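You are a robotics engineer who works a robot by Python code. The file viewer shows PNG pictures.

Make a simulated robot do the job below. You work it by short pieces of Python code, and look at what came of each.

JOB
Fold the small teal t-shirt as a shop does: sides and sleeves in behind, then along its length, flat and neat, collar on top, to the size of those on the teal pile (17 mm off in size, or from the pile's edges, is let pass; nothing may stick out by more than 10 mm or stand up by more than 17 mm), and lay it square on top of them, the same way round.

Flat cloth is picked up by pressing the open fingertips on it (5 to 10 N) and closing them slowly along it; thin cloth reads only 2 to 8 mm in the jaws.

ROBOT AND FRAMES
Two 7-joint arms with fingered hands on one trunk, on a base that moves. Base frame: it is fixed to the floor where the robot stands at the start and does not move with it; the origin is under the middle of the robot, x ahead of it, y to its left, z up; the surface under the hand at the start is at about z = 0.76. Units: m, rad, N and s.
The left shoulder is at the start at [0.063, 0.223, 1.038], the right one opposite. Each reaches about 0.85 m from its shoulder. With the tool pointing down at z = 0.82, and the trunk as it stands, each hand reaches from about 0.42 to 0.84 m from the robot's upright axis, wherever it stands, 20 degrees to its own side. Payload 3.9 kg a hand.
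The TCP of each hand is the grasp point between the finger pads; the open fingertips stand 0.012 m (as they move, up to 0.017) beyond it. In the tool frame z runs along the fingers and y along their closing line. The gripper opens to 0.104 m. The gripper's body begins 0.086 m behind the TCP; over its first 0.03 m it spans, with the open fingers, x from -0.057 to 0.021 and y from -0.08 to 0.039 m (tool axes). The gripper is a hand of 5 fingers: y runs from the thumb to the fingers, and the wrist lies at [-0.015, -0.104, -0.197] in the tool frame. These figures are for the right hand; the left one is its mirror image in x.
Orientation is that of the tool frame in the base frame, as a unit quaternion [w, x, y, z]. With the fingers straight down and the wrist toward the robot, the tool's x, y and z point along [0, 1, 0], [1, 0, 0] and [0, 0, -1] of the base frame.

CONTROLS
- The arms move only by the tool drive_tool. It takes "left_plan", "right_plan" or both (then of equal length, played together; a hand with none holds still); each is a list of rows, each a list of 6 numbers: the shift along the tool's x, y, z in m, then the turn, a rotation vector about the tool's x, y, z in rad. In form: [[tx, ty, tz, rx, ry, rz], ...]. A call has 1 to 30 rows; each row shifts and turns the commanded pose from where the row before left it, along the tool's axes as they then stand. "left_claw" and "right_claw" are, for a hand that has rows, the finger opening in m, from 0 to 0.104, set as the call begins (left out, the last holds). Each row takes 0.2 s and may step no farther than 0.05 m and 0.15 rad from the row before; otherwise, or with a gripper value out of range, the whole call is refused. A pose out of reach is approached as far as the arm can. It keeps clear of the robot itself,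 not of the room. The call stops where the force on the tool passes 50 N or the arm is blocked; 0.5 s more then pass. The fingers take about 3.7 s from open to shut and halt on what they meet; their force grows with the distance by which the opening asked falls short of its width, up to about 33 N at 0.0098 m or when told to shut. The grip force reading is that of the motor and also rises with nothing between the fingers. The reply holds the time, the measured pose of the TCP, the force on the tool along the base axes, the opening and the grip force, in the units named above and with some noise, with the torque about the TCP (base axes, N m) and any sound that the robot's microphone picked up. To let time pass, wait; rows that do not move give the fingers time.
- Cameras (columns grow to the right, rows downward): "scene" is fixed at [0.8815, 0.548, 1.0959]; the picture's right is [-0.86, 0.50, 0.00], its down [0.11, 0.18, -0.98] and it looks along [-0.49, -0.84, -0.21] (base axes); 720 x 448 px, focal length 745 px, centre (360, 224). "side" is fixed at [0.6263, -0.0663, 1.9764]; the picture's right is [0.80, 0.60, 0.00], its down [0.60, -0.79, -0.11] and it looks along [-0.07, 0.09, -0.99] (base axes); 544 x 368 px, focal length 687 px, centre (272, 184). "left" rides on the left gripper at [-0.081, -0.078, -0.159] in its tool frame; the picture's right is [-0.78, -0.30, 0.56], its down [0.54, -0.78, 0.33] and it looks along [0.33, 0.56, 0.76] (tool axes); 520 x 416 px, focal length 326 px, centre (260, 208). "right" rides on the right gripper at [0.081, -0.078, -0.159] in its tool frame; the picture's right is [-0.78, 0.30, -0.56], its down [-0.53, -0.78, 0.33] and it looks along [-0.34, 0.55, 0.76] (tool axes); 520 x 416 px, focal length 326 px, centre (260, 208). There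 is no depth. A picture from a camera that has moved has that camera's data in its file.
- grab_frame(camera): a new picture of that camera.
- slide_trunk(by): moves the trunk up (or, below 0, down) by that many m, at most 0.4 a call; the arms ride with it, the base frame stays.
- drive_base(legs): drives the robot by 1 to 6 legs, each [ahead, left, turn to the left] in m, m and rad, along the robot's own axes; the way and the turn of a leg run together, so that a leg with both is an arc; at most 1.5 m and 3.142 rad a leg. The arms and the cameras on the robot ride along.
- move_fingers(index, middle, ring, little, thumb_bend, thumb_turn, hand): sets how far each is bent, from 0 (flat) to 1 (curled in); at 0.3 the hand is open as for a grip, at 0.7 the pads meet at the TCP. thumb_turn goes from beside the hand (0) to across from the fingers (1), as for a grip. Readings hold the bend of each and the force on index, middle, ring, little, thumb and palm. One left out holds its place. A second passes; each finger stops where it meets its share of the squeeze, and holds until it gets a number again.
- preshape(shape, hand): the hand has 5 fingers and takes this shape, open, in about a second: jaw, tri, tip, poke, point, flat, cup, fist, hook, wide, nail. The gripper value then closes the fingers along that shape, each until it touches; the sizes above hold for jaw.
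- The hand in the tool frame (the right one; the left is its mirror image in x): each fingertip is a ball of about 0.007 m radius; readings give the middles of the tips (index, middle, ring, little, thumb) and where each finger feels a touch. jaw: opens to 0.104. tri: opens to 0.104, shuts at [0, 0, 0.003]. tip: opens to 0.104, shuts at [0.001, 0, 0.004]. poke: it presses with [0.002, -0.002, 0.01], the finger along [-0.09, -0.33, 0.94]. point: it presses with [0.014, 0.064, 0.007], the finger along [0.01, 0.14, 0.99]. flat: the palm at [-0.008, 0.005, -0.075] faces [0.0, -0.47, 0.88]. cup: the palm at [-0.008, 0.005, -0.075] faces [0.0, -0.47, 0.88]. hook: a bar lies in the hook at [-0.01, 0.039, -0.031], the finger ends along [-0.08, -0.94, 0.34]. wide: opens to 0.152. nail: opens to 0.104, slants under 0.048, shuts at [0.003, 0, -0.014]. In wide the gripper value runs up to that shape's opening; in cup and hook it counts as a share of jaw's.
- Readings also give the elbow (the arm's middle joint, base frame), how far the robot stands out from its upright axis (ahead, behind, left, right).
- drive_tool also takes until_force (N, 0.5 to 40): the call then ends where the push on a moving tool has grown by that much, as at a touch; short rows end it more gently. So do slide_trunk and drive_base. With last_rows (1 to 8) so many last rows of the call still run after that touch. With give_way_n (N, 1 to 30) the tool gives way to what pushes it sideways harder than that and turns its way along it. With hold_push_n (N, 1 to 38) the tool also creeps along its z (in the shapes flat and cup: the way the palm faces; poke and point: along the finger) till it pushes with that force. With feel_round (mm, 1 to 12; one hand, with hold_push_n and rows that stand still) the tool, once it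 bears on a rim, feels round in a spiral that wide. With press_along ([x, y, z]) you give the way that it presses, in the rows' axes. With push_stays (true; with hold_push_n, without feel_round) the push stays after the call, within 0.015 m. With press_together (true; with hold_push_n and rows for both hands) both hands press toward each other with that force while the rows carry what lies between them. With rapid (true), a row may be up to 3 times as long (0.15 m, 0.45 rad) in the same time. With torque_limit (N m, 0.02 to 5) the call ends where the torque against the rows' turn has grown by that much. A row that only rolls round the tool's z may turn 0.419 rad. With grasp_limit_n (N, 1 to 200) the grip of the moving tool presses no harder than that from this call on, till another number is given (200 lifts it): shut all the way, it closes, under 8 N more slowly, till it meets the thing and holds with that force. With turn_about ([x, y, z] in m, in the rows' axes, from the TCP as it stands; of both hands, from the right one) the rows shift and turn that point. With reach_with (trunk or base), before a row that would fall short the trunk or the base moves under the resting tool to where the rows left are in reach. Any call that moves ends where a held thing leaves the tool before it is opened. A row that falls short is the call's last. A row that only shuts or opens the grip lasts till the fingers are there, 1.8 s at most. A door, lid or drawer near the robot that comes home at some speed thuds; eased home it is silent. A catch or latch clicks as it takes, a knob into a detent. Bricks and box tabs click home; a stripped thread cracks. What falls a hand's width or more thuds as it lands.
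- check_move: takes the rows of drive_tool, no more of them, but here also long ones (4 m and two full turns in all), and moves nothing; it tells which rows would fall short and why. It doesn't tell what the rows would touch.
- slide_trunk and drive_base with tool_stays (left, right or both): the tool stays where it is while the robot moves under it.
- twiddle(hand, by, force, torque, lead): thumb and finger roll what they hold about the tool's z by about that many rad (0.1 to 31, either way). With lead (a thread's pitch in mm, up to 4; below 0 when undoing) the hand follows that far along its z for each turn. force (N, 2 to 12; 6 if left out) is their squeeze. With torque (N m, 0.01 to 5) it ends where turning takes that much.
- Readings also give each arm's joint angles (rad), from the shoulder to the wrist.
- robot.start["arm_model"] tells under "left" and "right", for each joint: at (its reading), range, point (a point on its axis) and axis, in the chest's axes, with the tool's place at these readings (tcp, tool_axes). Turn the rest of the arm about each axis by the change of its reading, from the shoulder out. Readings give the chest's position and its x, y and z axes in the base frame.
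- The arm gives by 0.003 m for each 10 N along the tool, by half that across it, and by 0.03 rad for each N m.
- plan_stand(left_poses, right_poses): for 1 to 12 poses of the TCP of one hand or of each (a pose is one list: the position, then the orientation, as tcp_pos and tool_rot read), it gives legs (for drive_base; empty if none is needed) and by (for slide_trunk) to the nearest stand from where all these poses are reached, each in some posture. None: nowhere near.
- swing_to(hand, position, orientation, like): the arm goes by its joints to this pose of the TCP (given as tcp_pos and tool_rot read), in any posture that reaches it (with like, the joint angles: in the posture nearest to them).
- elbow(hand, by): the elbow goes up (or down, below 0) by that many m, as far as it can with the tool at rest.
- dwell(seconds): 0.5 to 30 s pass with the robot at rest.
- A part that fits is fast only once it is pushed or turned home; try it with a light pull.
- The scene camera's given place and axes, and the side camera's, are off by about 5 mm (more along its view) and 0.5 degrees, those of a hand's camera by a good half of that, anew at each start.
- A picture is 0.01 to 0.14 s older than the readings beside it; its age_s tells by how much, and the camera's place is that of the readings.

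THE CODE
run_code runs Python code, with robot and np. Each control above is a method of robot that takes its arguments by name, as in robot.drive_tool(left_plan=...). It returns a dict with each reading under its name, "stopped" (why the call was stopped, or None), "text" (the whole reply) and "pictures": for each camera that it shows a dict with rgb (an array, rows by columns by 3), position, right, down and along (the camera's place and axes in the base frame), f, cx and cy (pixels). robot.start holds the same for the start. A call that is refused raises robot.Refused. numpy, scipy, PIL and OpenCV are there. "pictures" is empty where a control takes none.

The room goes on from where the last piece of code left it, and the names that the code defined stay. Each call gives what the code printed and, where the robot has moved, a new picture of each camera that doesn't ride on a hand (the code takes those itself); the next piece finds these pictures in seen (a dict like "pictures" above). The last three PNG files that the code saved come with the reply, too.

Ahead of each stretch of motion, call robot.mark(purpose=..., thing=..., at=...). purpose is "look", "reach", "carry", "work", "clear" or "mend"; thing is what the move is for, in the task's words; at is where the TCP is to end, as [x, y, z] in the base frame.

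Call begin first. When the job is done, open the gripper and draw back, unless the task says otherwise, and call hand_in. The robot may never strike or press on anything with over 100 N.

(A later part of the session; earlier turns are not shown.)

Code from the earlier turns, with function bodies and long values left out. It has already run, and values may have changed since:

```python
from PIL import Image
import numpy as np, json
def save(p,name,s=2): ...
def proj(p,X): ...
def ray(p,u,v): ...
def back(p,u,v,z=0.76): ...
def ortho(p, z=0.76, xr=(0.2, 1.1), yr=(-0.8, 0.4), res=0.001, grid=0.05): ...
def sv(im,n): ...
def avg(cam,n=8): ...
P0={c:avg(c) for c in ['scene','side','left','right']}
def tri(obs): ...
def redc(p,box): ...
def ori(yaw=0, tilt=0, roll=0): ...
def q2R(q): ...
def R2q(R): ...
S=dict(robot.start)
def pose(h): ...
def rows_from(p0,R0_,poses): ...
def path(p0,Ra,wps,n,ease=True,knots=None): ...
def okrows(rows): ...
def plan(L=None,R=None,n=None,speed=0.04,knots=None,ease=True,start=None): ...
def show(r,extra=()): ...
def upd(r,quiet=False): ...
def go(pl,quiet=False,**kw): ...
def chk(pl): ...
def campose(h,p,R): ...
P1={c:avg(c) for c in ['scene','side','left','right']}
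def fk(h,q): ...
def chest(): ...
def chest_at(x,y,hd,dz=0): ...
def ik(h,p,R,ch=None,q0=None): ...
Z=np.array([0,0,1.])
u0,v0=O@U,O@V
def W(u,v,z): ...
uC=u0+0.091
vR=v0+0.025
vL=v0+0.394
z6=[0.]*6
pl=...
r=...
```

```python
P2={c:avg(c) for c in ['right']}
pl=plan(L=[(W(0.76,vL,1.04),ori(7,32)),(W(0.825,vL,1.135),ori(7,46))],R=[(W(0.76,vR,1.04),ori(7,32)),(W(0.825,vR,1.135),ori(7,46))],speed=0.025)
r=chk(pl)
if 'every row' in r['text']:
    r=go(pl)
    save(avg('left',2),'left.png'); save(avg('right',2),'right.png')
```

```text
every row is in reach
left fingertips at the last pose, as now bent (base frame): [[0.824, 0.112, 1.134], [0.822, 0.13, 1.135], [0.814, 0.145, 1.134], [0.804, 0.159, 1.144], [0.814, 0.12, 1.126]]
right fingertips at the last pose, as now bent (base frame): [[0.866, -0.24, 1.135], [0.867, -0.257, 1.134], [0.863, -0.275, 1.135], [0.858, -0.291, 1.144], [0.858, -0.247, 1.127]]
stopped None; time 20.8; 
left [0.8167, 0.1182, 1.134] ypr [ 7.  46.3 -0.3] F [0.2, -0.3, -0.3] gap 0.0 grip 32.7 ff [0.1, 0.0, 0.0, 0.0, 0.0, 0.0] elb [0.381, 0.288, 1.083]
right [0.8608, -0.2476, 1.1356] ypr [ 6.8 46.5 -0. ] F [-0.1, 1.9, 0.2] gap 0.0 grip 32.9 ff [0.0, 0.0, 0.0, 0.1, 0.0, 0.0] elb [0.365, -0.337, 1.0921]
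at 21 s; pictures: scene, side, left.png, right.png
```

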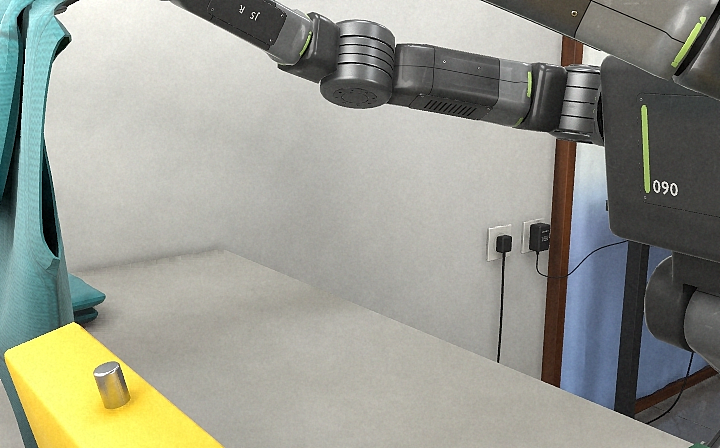

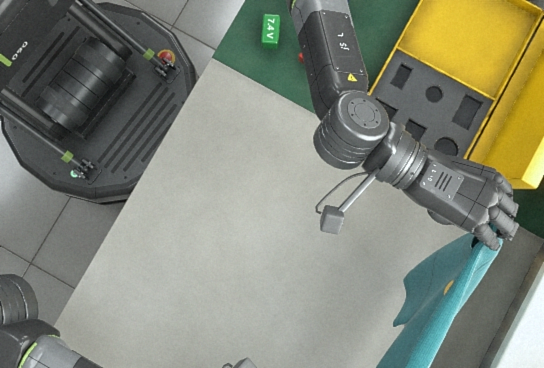

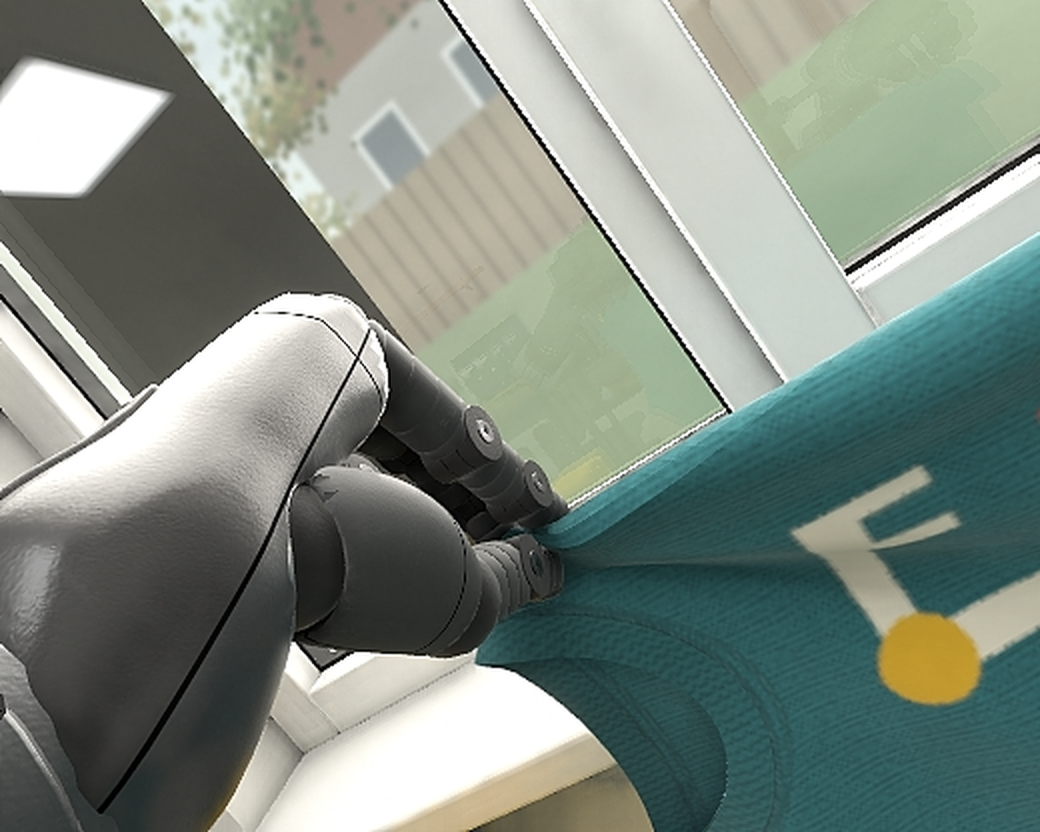

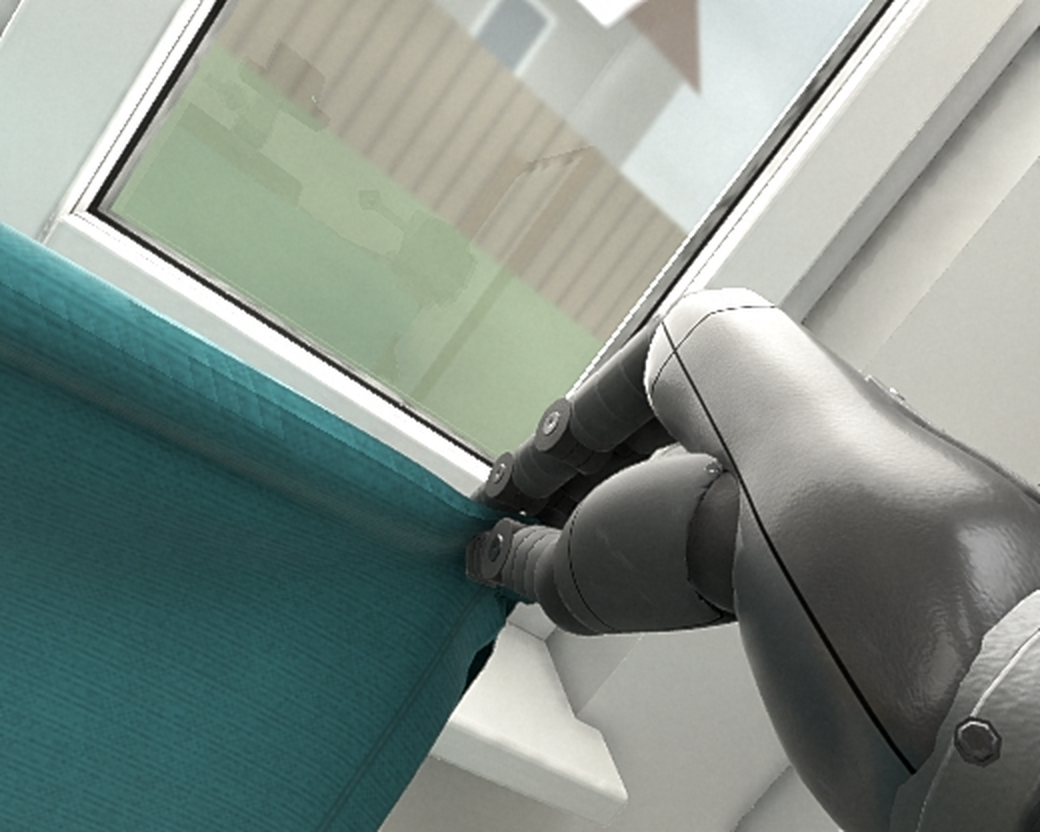

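```python
def two(wl,dvl=0,dvr=0): 
    return dict(L=[(W(u,vL+dvl,z),ori(7,t)) for u,z,t in wl],R=[(W(u,vR+dvr,z),ori(7,t)) for u,z,t in wl])
pl=plan(**two([(0.78,1.10,45),(0.68,1.01,43),(0.58,0.915,41)]),speed=0.025)
r=chk(pl)
if 'every row' in r['text']:
    r=go(pl)
    p=avg('side',4); save(p,'side.png')
```

```text
every row is in reach
left fingertips at the last pose, as now bent (base frame): [[0.58, 0.082, 0.915], [0.578, 0.1, 0.916], [0.57, 0.115, 0.916], [0.561, 0.129, 0.927], [0.568, 0.089, 0.909]]
right fingertips at the last pose, as now bent (base frame): [[0.624, -0.272, 0.915], [0.624, -0.289, 0.914], [0.62, -0.307, 0.915], [0.616, -0.323, 0.925], [0.614, -0.279, 0.907]]
stopped None; time 26.0; 
left [0.5722, 0.0876, 0.9165] ypr [ 6.9 40.5 -0.1] F [0.1, -0.5, 0.2] gap 0.0 grip 32.6 ff [0.0, 0.0, 0.0, 0.0, 0.0, 0.0] elb [0.341, 0.378, 0.961]
right [0.6172, -0.279, 0.9157] ypr [ 7.1 40.7 -0.1] F [0.0, 1.5, 0.7] gap 0.0 grip 32.7 ff [0.1, 0.0, 0.0, 0.0, 0.0, 0.0] elb [0.186, -0.518, 0.962]
at 26 s; pictures: scene, side, side.png
```

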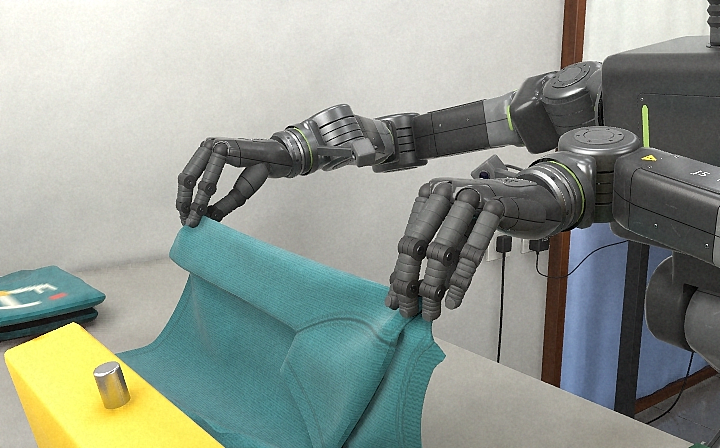

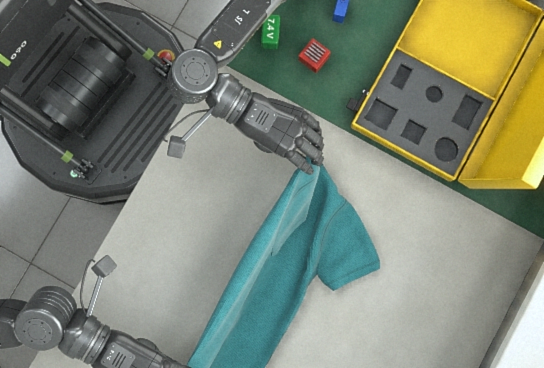

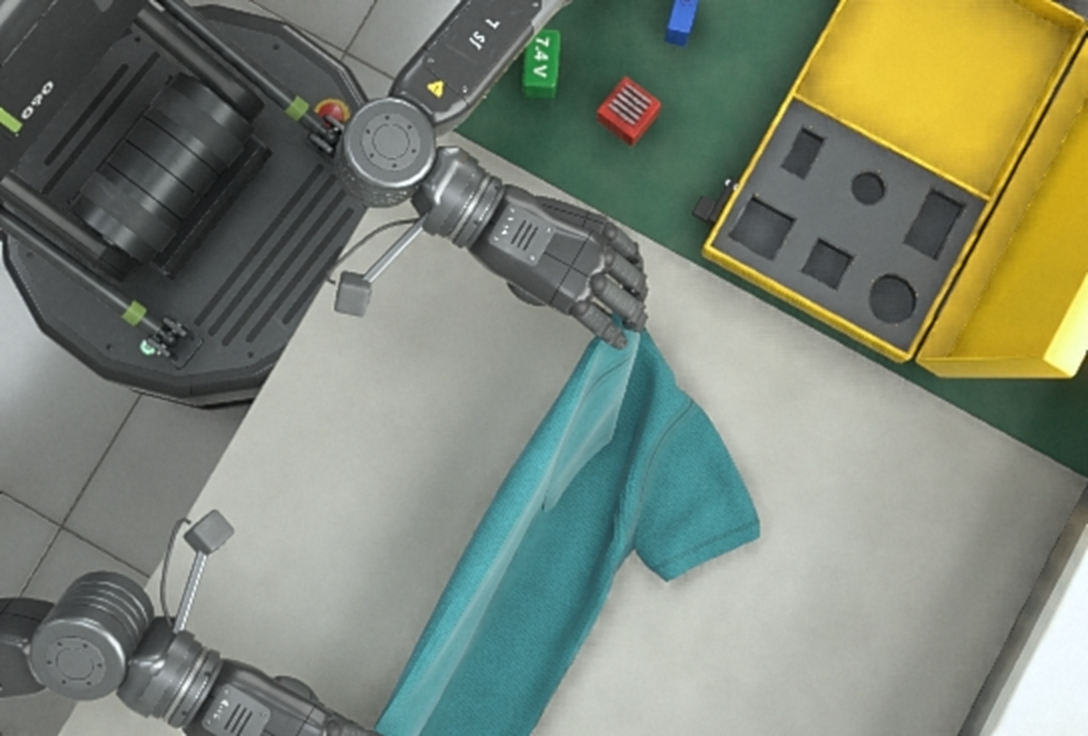

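```python
pl=plan(**two([(0.52,0.858,39),(0.475,0.812,36),(0.445,0.786,35)]),speed=0.02)
r=chk(pl)
if 'every row' in r['text']:
    r=go(pl)
    p=avg('side',4); sv(ortho(p,z=0.765,xr=(0.33,0.88),yr=(-0.4,0.25),res=0.0006),'o1.png')
    save(avg('left',2),'left.png'); save(avg('right',2),'right.png')
```

```text
every row is in reach
left fingertips at the last pose, as now bent (base frame): [[0.447, 0.066, 0.784], [0.446, 0.084, 0.784], [0.437, 0.099, 0.785], [0.43, 0.113, 0.797], [0.435, 0.073, 0.779]]
right fingertips at the last pose, as now bent (base frame): [[0.491, -0.287, 0.785], [0.492, -0.305, 0.783], [0.488, -0.323, 0.785], [0.484, -0.339, 0.796], [0.481, -0.295, 0.778]]
stopped None; time 29.6; 
left [0.4394, 0.0717, 0.7852] ypr [ 7.  35.4  0.4] F [0.3, -0.1, 0.2] gap 0.0 grip 32.8 ff [0.0, 0.0, 0.0, 0.0, 0.1, 0.0] elb [0.315, 0.355, 0.875]
right [0.4842, -0.2955, 0.786] ypr [ 7.3 34.8 -0.1] F [-0.2, 1.6, 0.6] gap 0.0 grip 33.0 ff [0.1, 0.0, 0.0, 0.1, 0.0, 0.0] elb [0.023, -0.46, 0.814]
at 30 s; pictures: scene, side, o1.png, left.png, right.png
```

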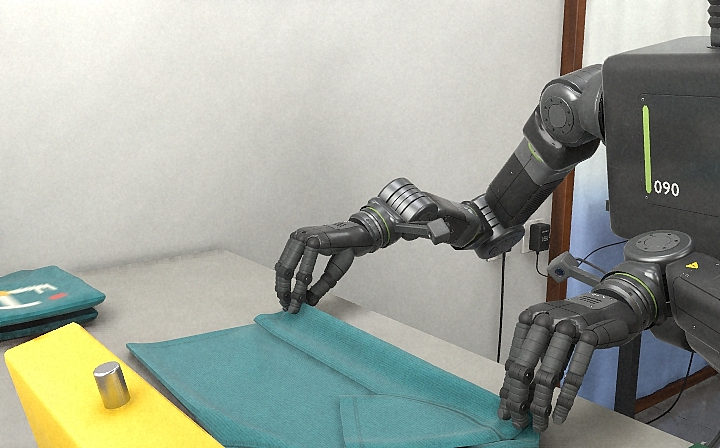

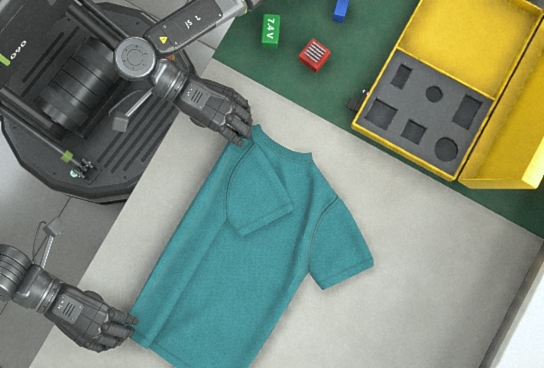

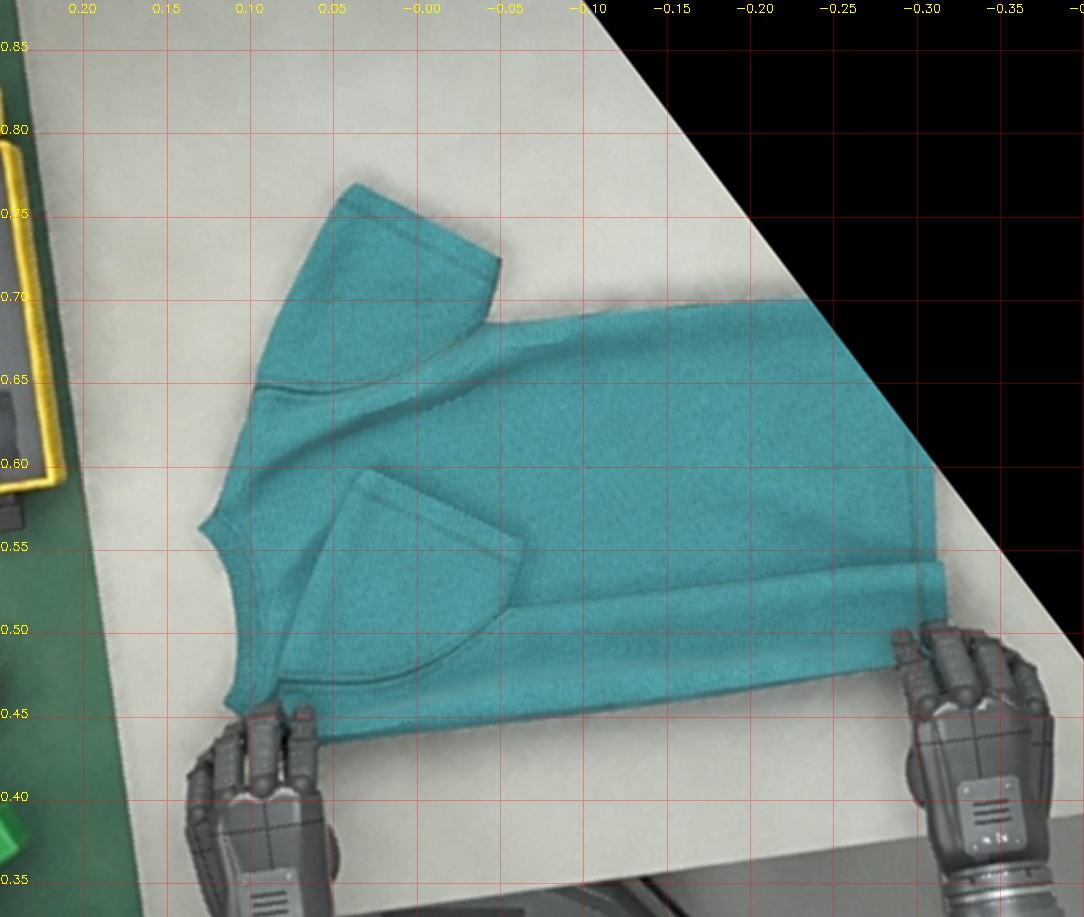

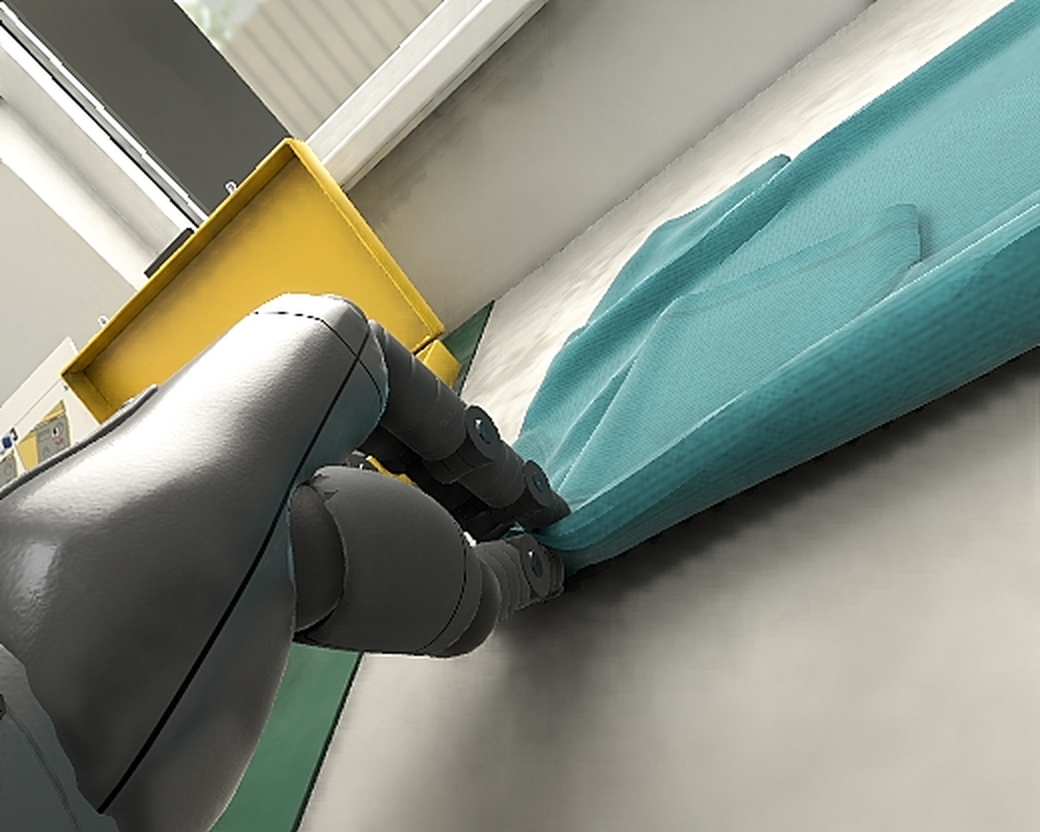

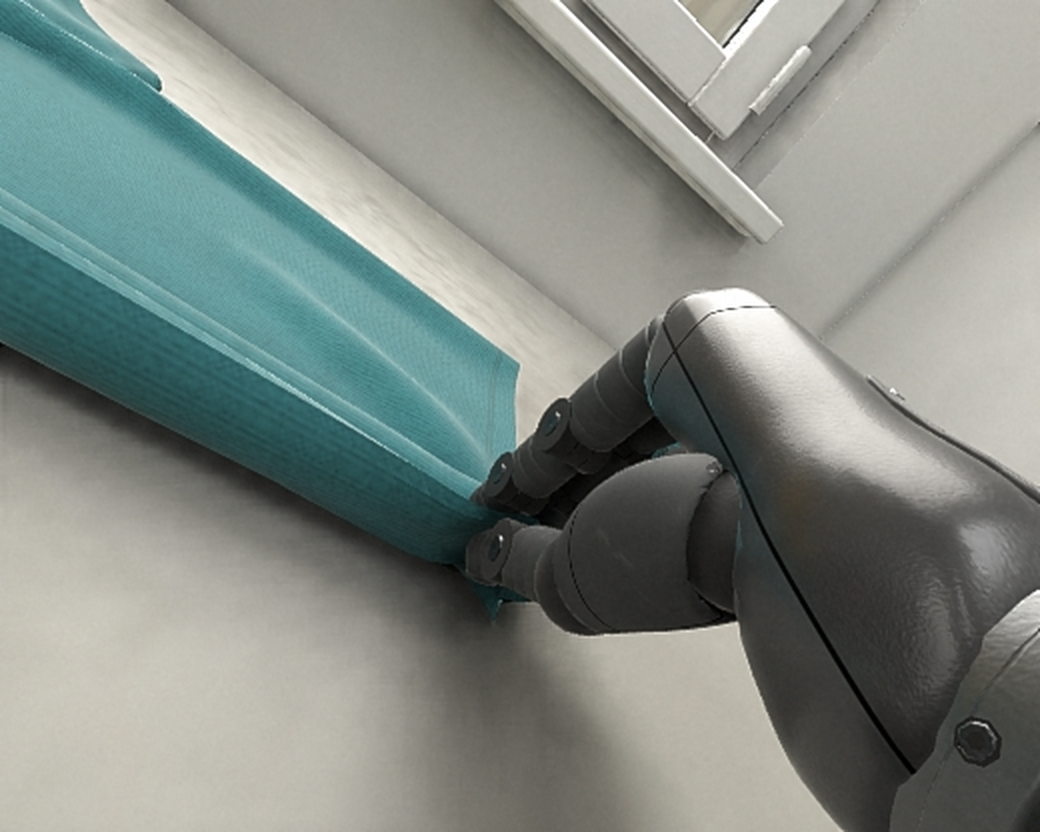

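```python
robot.mark(purpose='clear',thing='teal t-shirt, first side fold',at=W(0.43,vR,0.86).tolist())
pl=plan(**two([(0.443,0.783,35)]),n=5)
r=go(pl,left_claw=0.026,right_claw=0.026)
save(avg('right',2),'right0.png')
pl=plan(**two([(0.425,0.805,33),(0.425,0.85,25),(0.46,0.90,15)]),speed=0.02)
r=chk(pl)
if 'every row' in r['text']:
    r=go(pl)
    save(avg('left',2),'left.png'); save(avg('right',2),'right.png')
```

```text
stopped None; time 32.2; 
left [0.4381, 0.0713, 0.7836] ypr [ 7.2 35.  -0. ] F [-0.1, 0.1, 1.7] gap 0.0255 grip 0.0 ff [0.0, 0.0, 0.1, 0.0, 1.8, 0.0] elb [0.313, 0.356, 0.874]
right [0.4832, -0.2945, 0.783] ypr [ 6.4 35.1  0.6] F [-0.5, 0.7, 2.5] gap 0.0259 grip 0.1 ff [0.1, 0.0, 0.1, 0.0, 1.8, 0.0] elb [0.02, -0.452, 0.807]
left hand would fall short: row 8, 9 (row 8: the arm would meet the robot's body; short by 0.009 m and 0.017 rad; another posture of the arm reaches the last pose; with reach_with the robot looks for a place from which the rows are in reach)
left fingertips at the last pose, as now bent (base frame): [[0.476, 0.071, 0.901], [0.474, 0.088, 0.901], [0.471, 0.104, 0.905], [0.468, 0.119, 0.917], [0.437, 0.072, 0.892]]
right fingertips at the last pose, as now bent (base frame): [[0.519, -0.284, 0.901], [0.521, -0.3, 0.901], [0.522, -0.316, 0.905], [0.523, -0.332, 0.919], [0.481, -0.294, 0.892]]
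at 32 s; pictures: scene, side, right0.png
```

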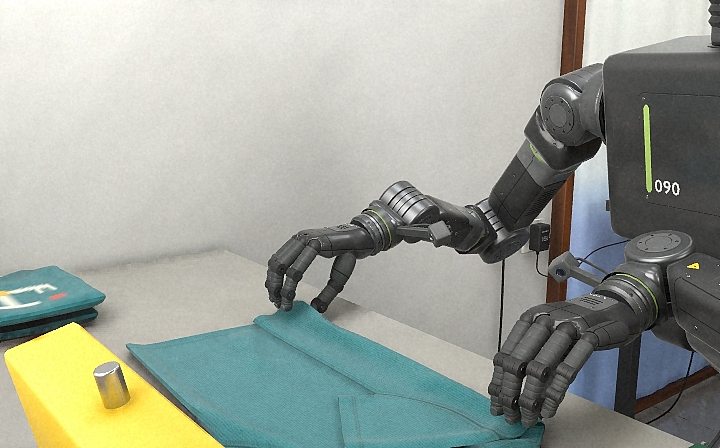

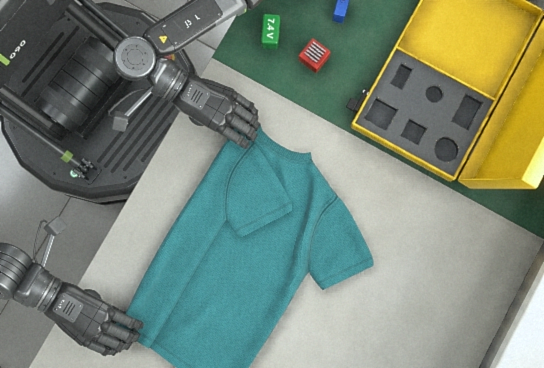

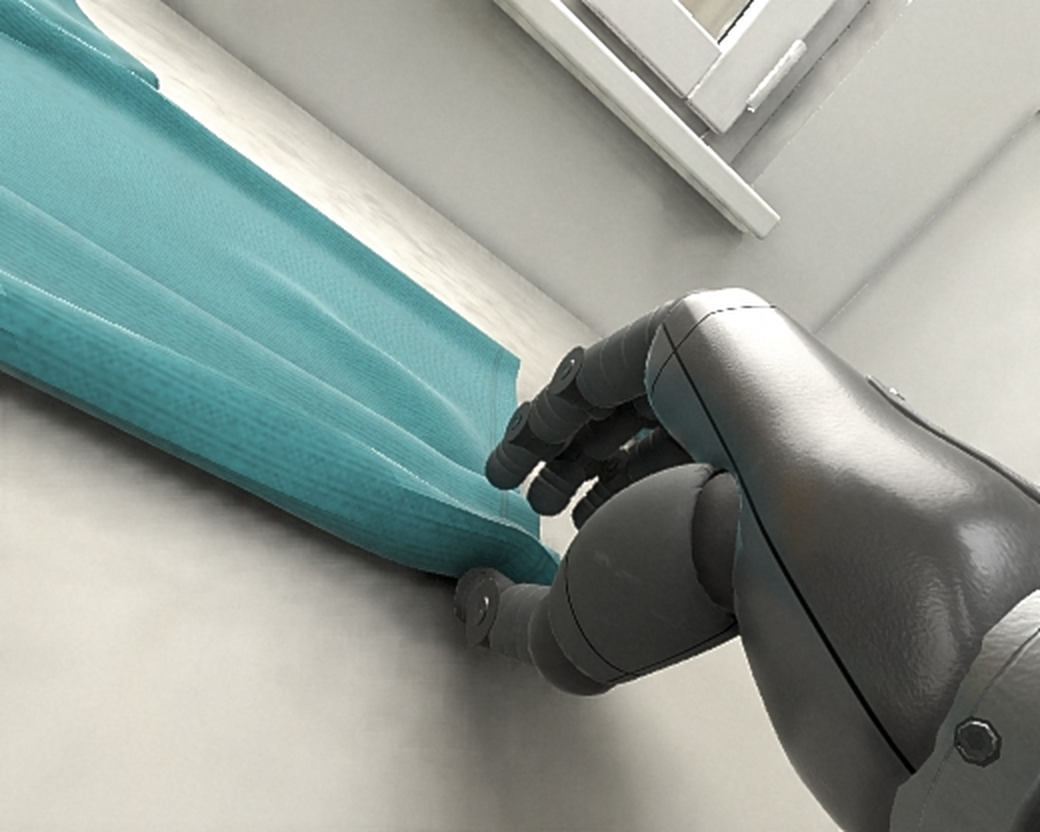

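```python
pl=plan(**two([(0.431,0.803,35),(0.44,0.85,30),(0.50,0.92,18)]),speed=0.022)
r=chk(pl)
if 'every row' in r['text']:
    r=go(pl)
    P3={c:avg(c,6) for c in ['scene','side','left','right']}
    def orthoT(p,z=0.765,ur=(0.38,0.85),vr=(-0.45,0.15),res=0.0005,grid=0.05,ang=7.0):
        a=np.radians(ang); Uu=np.array([np.cos(a),np.sin(a),0]); Vv=np.array([-np.sin(a),np.cos(a),0])
        M=np.array([Uu,Vv,Z]); q=dict(p)
        for k in ['position','right','down','along']: q[k]=M@p[k]
        return ortho(q,z,ur,vr,res,grid)
    sv(orthoT(P3['side']),'o1.png')
    save(P3['left'],'left.png'); save(P3['right'],'right.png')
```

```text
every row is in reach
left fingertips at the last pose, as now bent (base frame): [[0.516, 0.076, 0.922], [0.514, 0.092, 0.922], [0.51, 0.109, 0.926], [0.507, 0.124, 0.938], [0.477, 0.077, 0.911]]
right fingertips at the last pose, as now bent (base frame): [[0.558, -0.279, 0.922], [0.56, -0.295, 0.922], [0.561, -0.311, 0.926], [0.562, -0.327, 0.94], [0.521, -0.289, 0.911]]
stopped stopped in row 5 (left hand): the arm was blocked (forearm on something outside); the commanded pose is now the measured one; time 33.6; 
left [0.4289, 0.0726, 0.8217] ypr [ 7.  33.2 -0.1] F [0.2, 0.2, 0.1] gap 0.0269 grip 0.1 ff [0.1, 0.0, 0.0, 0.0, 0.0, 0.0] elb [0.283, 0.346, 0.828]
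right [0.4716, -0.2963, 0.8204] ypr [ 7.4 33.4 -0.4] F [0.0, 0.7, 0.9] gap 0.0266 grip 0.0 ff [0.0, 0.1, 0.1, 0.1, 0.0, 0.0] elb [0.03, -0.475, 0.83]
at 34 s; pictures: scene, side, o1.png, left.png, right.png
```

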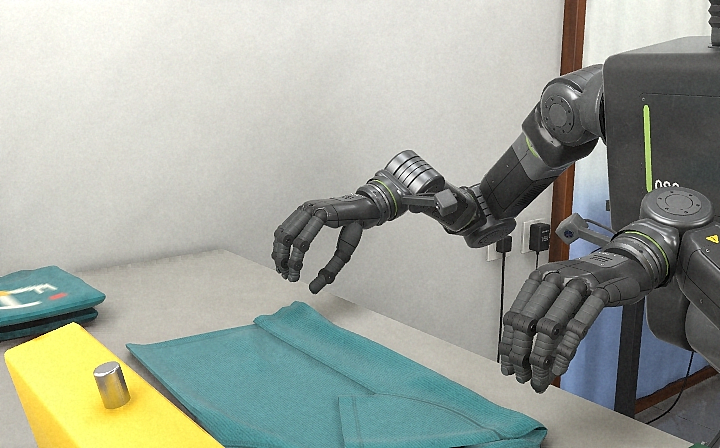

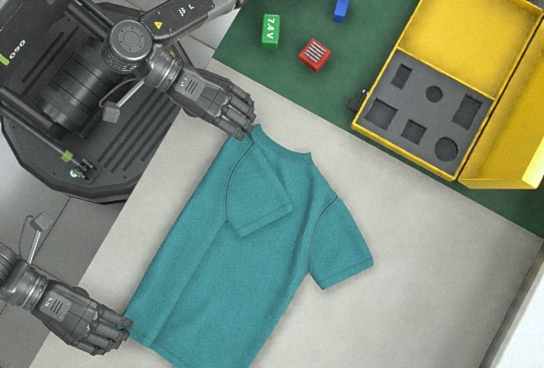

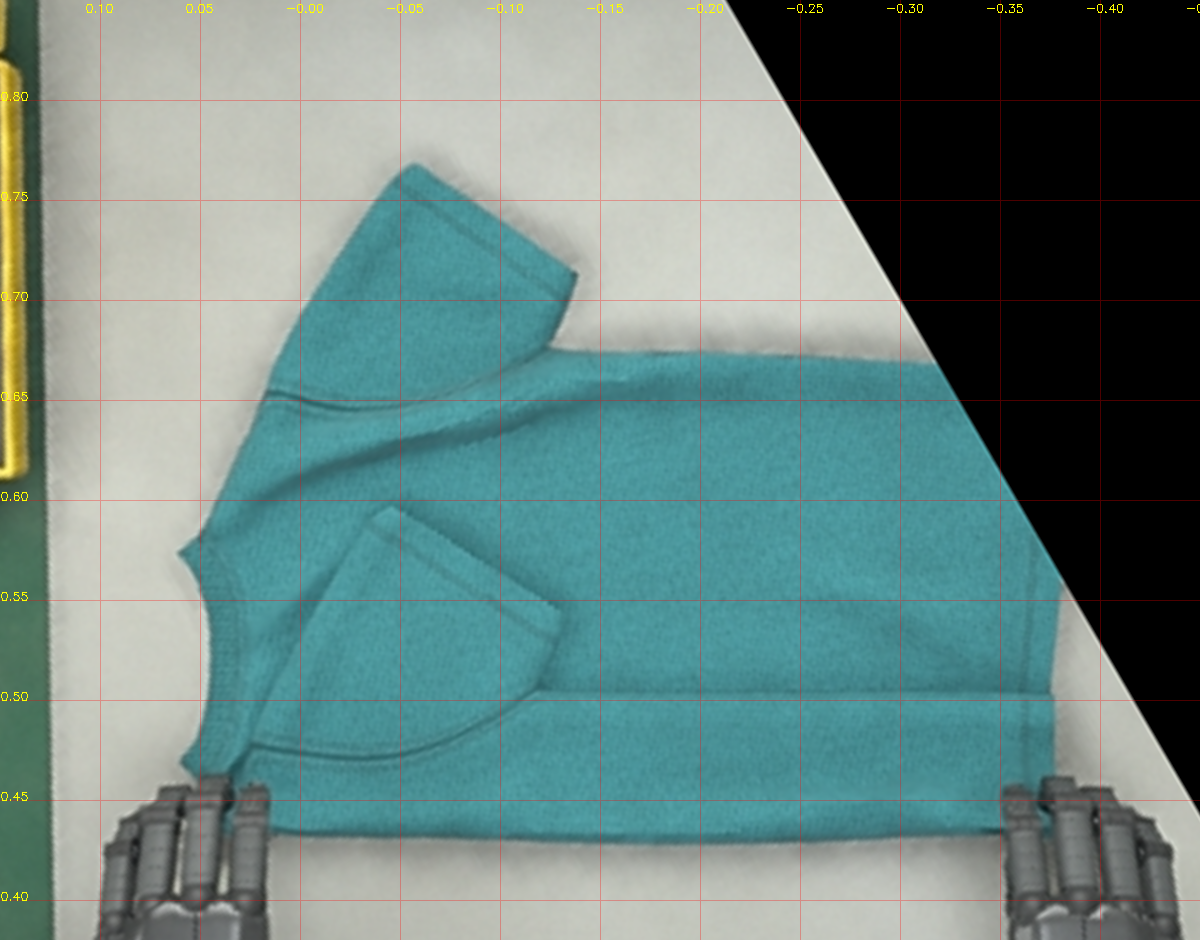

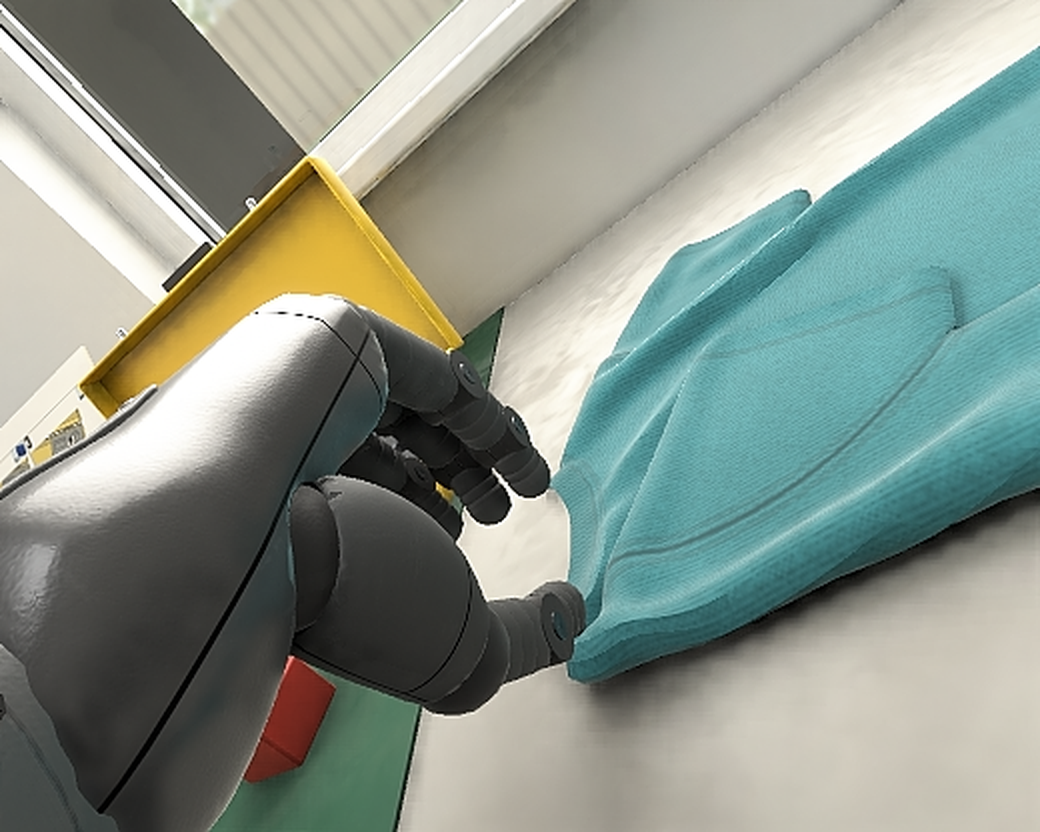

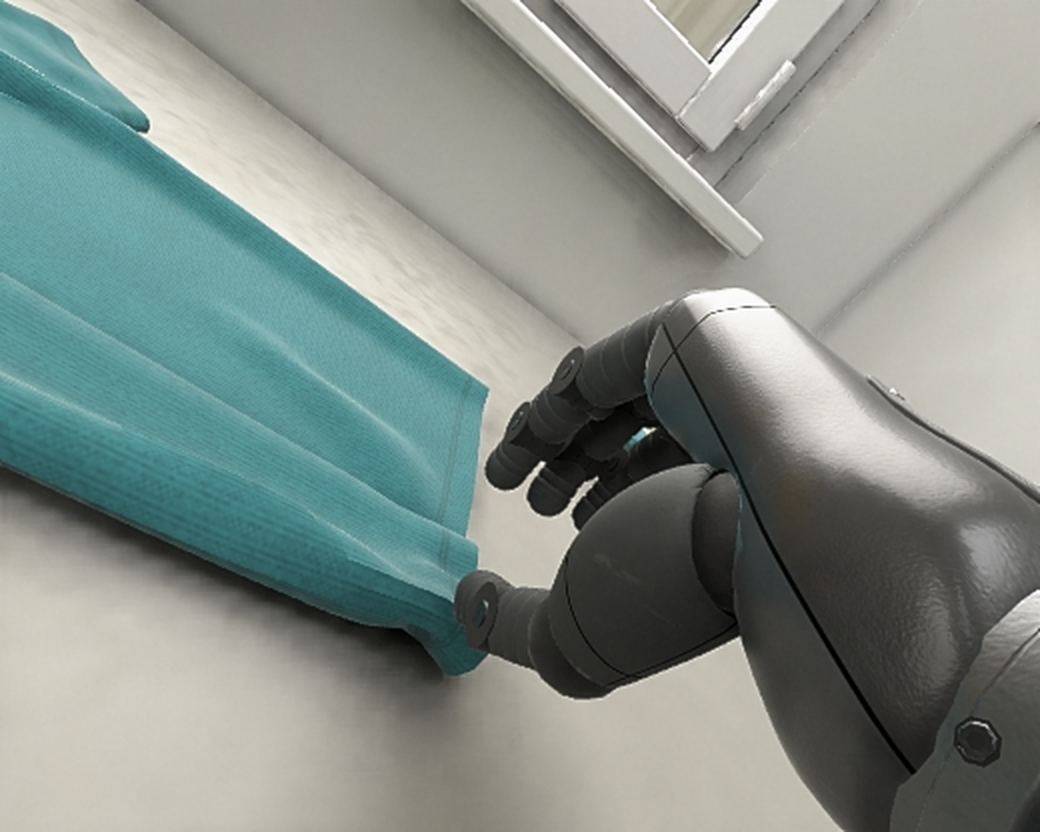

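```python
print(r['text'])
for h in ['left','right']:
    cp,cR=chest(); print(h,np.round(cp+fk(h,S[h+'_joint angles'])[2]@cR.T,3).tolist())
a=P0['side']['rgb'][0:110,200:400]; b=P3['side']['rgb'][0:110,200:400]
Image.fromarray(np.vstack([P1['side']['rgb'][0:110,200:400],b])).resize((1000,1100),Image.BICUBIC).save('a.png')
Image.fromarray(P3['scene']['rgb'][260:448,100:580]).resize((1440,564),Image.LANCZOS).save('b.png')
```

```text
time: 33.6
left_tcp_pos: [0.4289, 0.0726, 0.8217]
left_tool_rot: [0.19, 0.635, 0.718, 0.214]
left_wrist_force: [0.2, 0.2, 0.1]
left_moment: [-0.04, 0.05, -0.04]
left_finger_gap: 0.0269
left_gripper_force: 0.1
left_shape: jaw
left_bend: [0.6, 0.6, 0.6, 0.6, 0.6, 1.0]
left_finger forces: [0.1, 0.0, 0.0, 0.0, 0.0, 0.0]
left_fingertips: [[-0.006, 0.0197, 0.0033], [0.0107, 0.0191, 0.0034], [0.0278, 0.0199, 0.0005], [0.0432, 0.022, -0.0116], [0.0003, -0.0212, 0.0038]]
left_joint angles: [0.983, 0.443, -1.388, 2.435, -0.4, -2.012, 1.302]
left_elbow: [0.283, 0.346, 0.828]
right_tcp_pos: [0.4716, -0.2963, 0.8204]
right_tool_rot: [0.192, 0.633, 0.719, 0.214]
right_wrist_force: [0.0, 0.7, 0.9]
right_moment: [-0.07, 0.12, -0.08]
right_finger_gap: 0.0266
right_gripper_force: 0.0
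right_shape: jaw
right_bend: [0.59, 0.6, 0.6, 0.6, 0.59, 1.0]
right_finger forces: [0.0, 0.1, 0.1, 0.1, 0.0, 0.0]
right_fingertips: [[0.0068, 0.02, 0.0036], [-0.0102, 0.0205, 0.0042], [-0.0271, 0.0205, 0.0001], [-0.0427, 0.0226, -0.0128], [-0.0003, -0.0212, 0.0036]]
right_joint angles: [-0.065, 0.869, 0.131, 2.398, -2.761, 0.836, -2.569]
right_elbow: [0.03, -0.475, 0.83]
left joints allow a turn about the tool's z of: [0.349, -0.873]
right joints allow a turn about the tool's z of: [0.175, -0.524]
the left forearm leant on something, up to 18 N
trunk travel left (down, up): [-0.164, 0.227]
robot x, y, heading: [-0.0007, 0.002, -0.002]
stands out: [0.51, 0.43, 0.41, 0.56]
chest position: [0.0225, -0.0014, 1.0447]
chest axes: [[0.9831, 0.0004, -0.1831], [-0.0002, 1.0, 0.0014], [0.1831, -0.0013, 0.9831]]
stops so far: 1
stopped in row 5 (left hand): the arm was blocked (forearm on something outside); the commanded pose is now the measured one
left [[0.06, 0.152, 1.038], [0.06, 0.222, 1.038], [0.123, 0.264, 0.977], [0.281, 0.345, 0.829], [0.275, 0.249, 0.855], [0.231, 0.064, 0.931], [0.282, 0.07, 0.913]]
right [[0.06, -0.155, 1.038], [0.06, -0.224, 1.038], [0.044, -0.299, 0.976], [0.028, -0.476, 0.83], [0.116, -0.439, 0.854], [0.277, -0.335, 0.929], [0.328, -0.328, 0.91]]
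at 34 s; pictures: a.png, b.png
```

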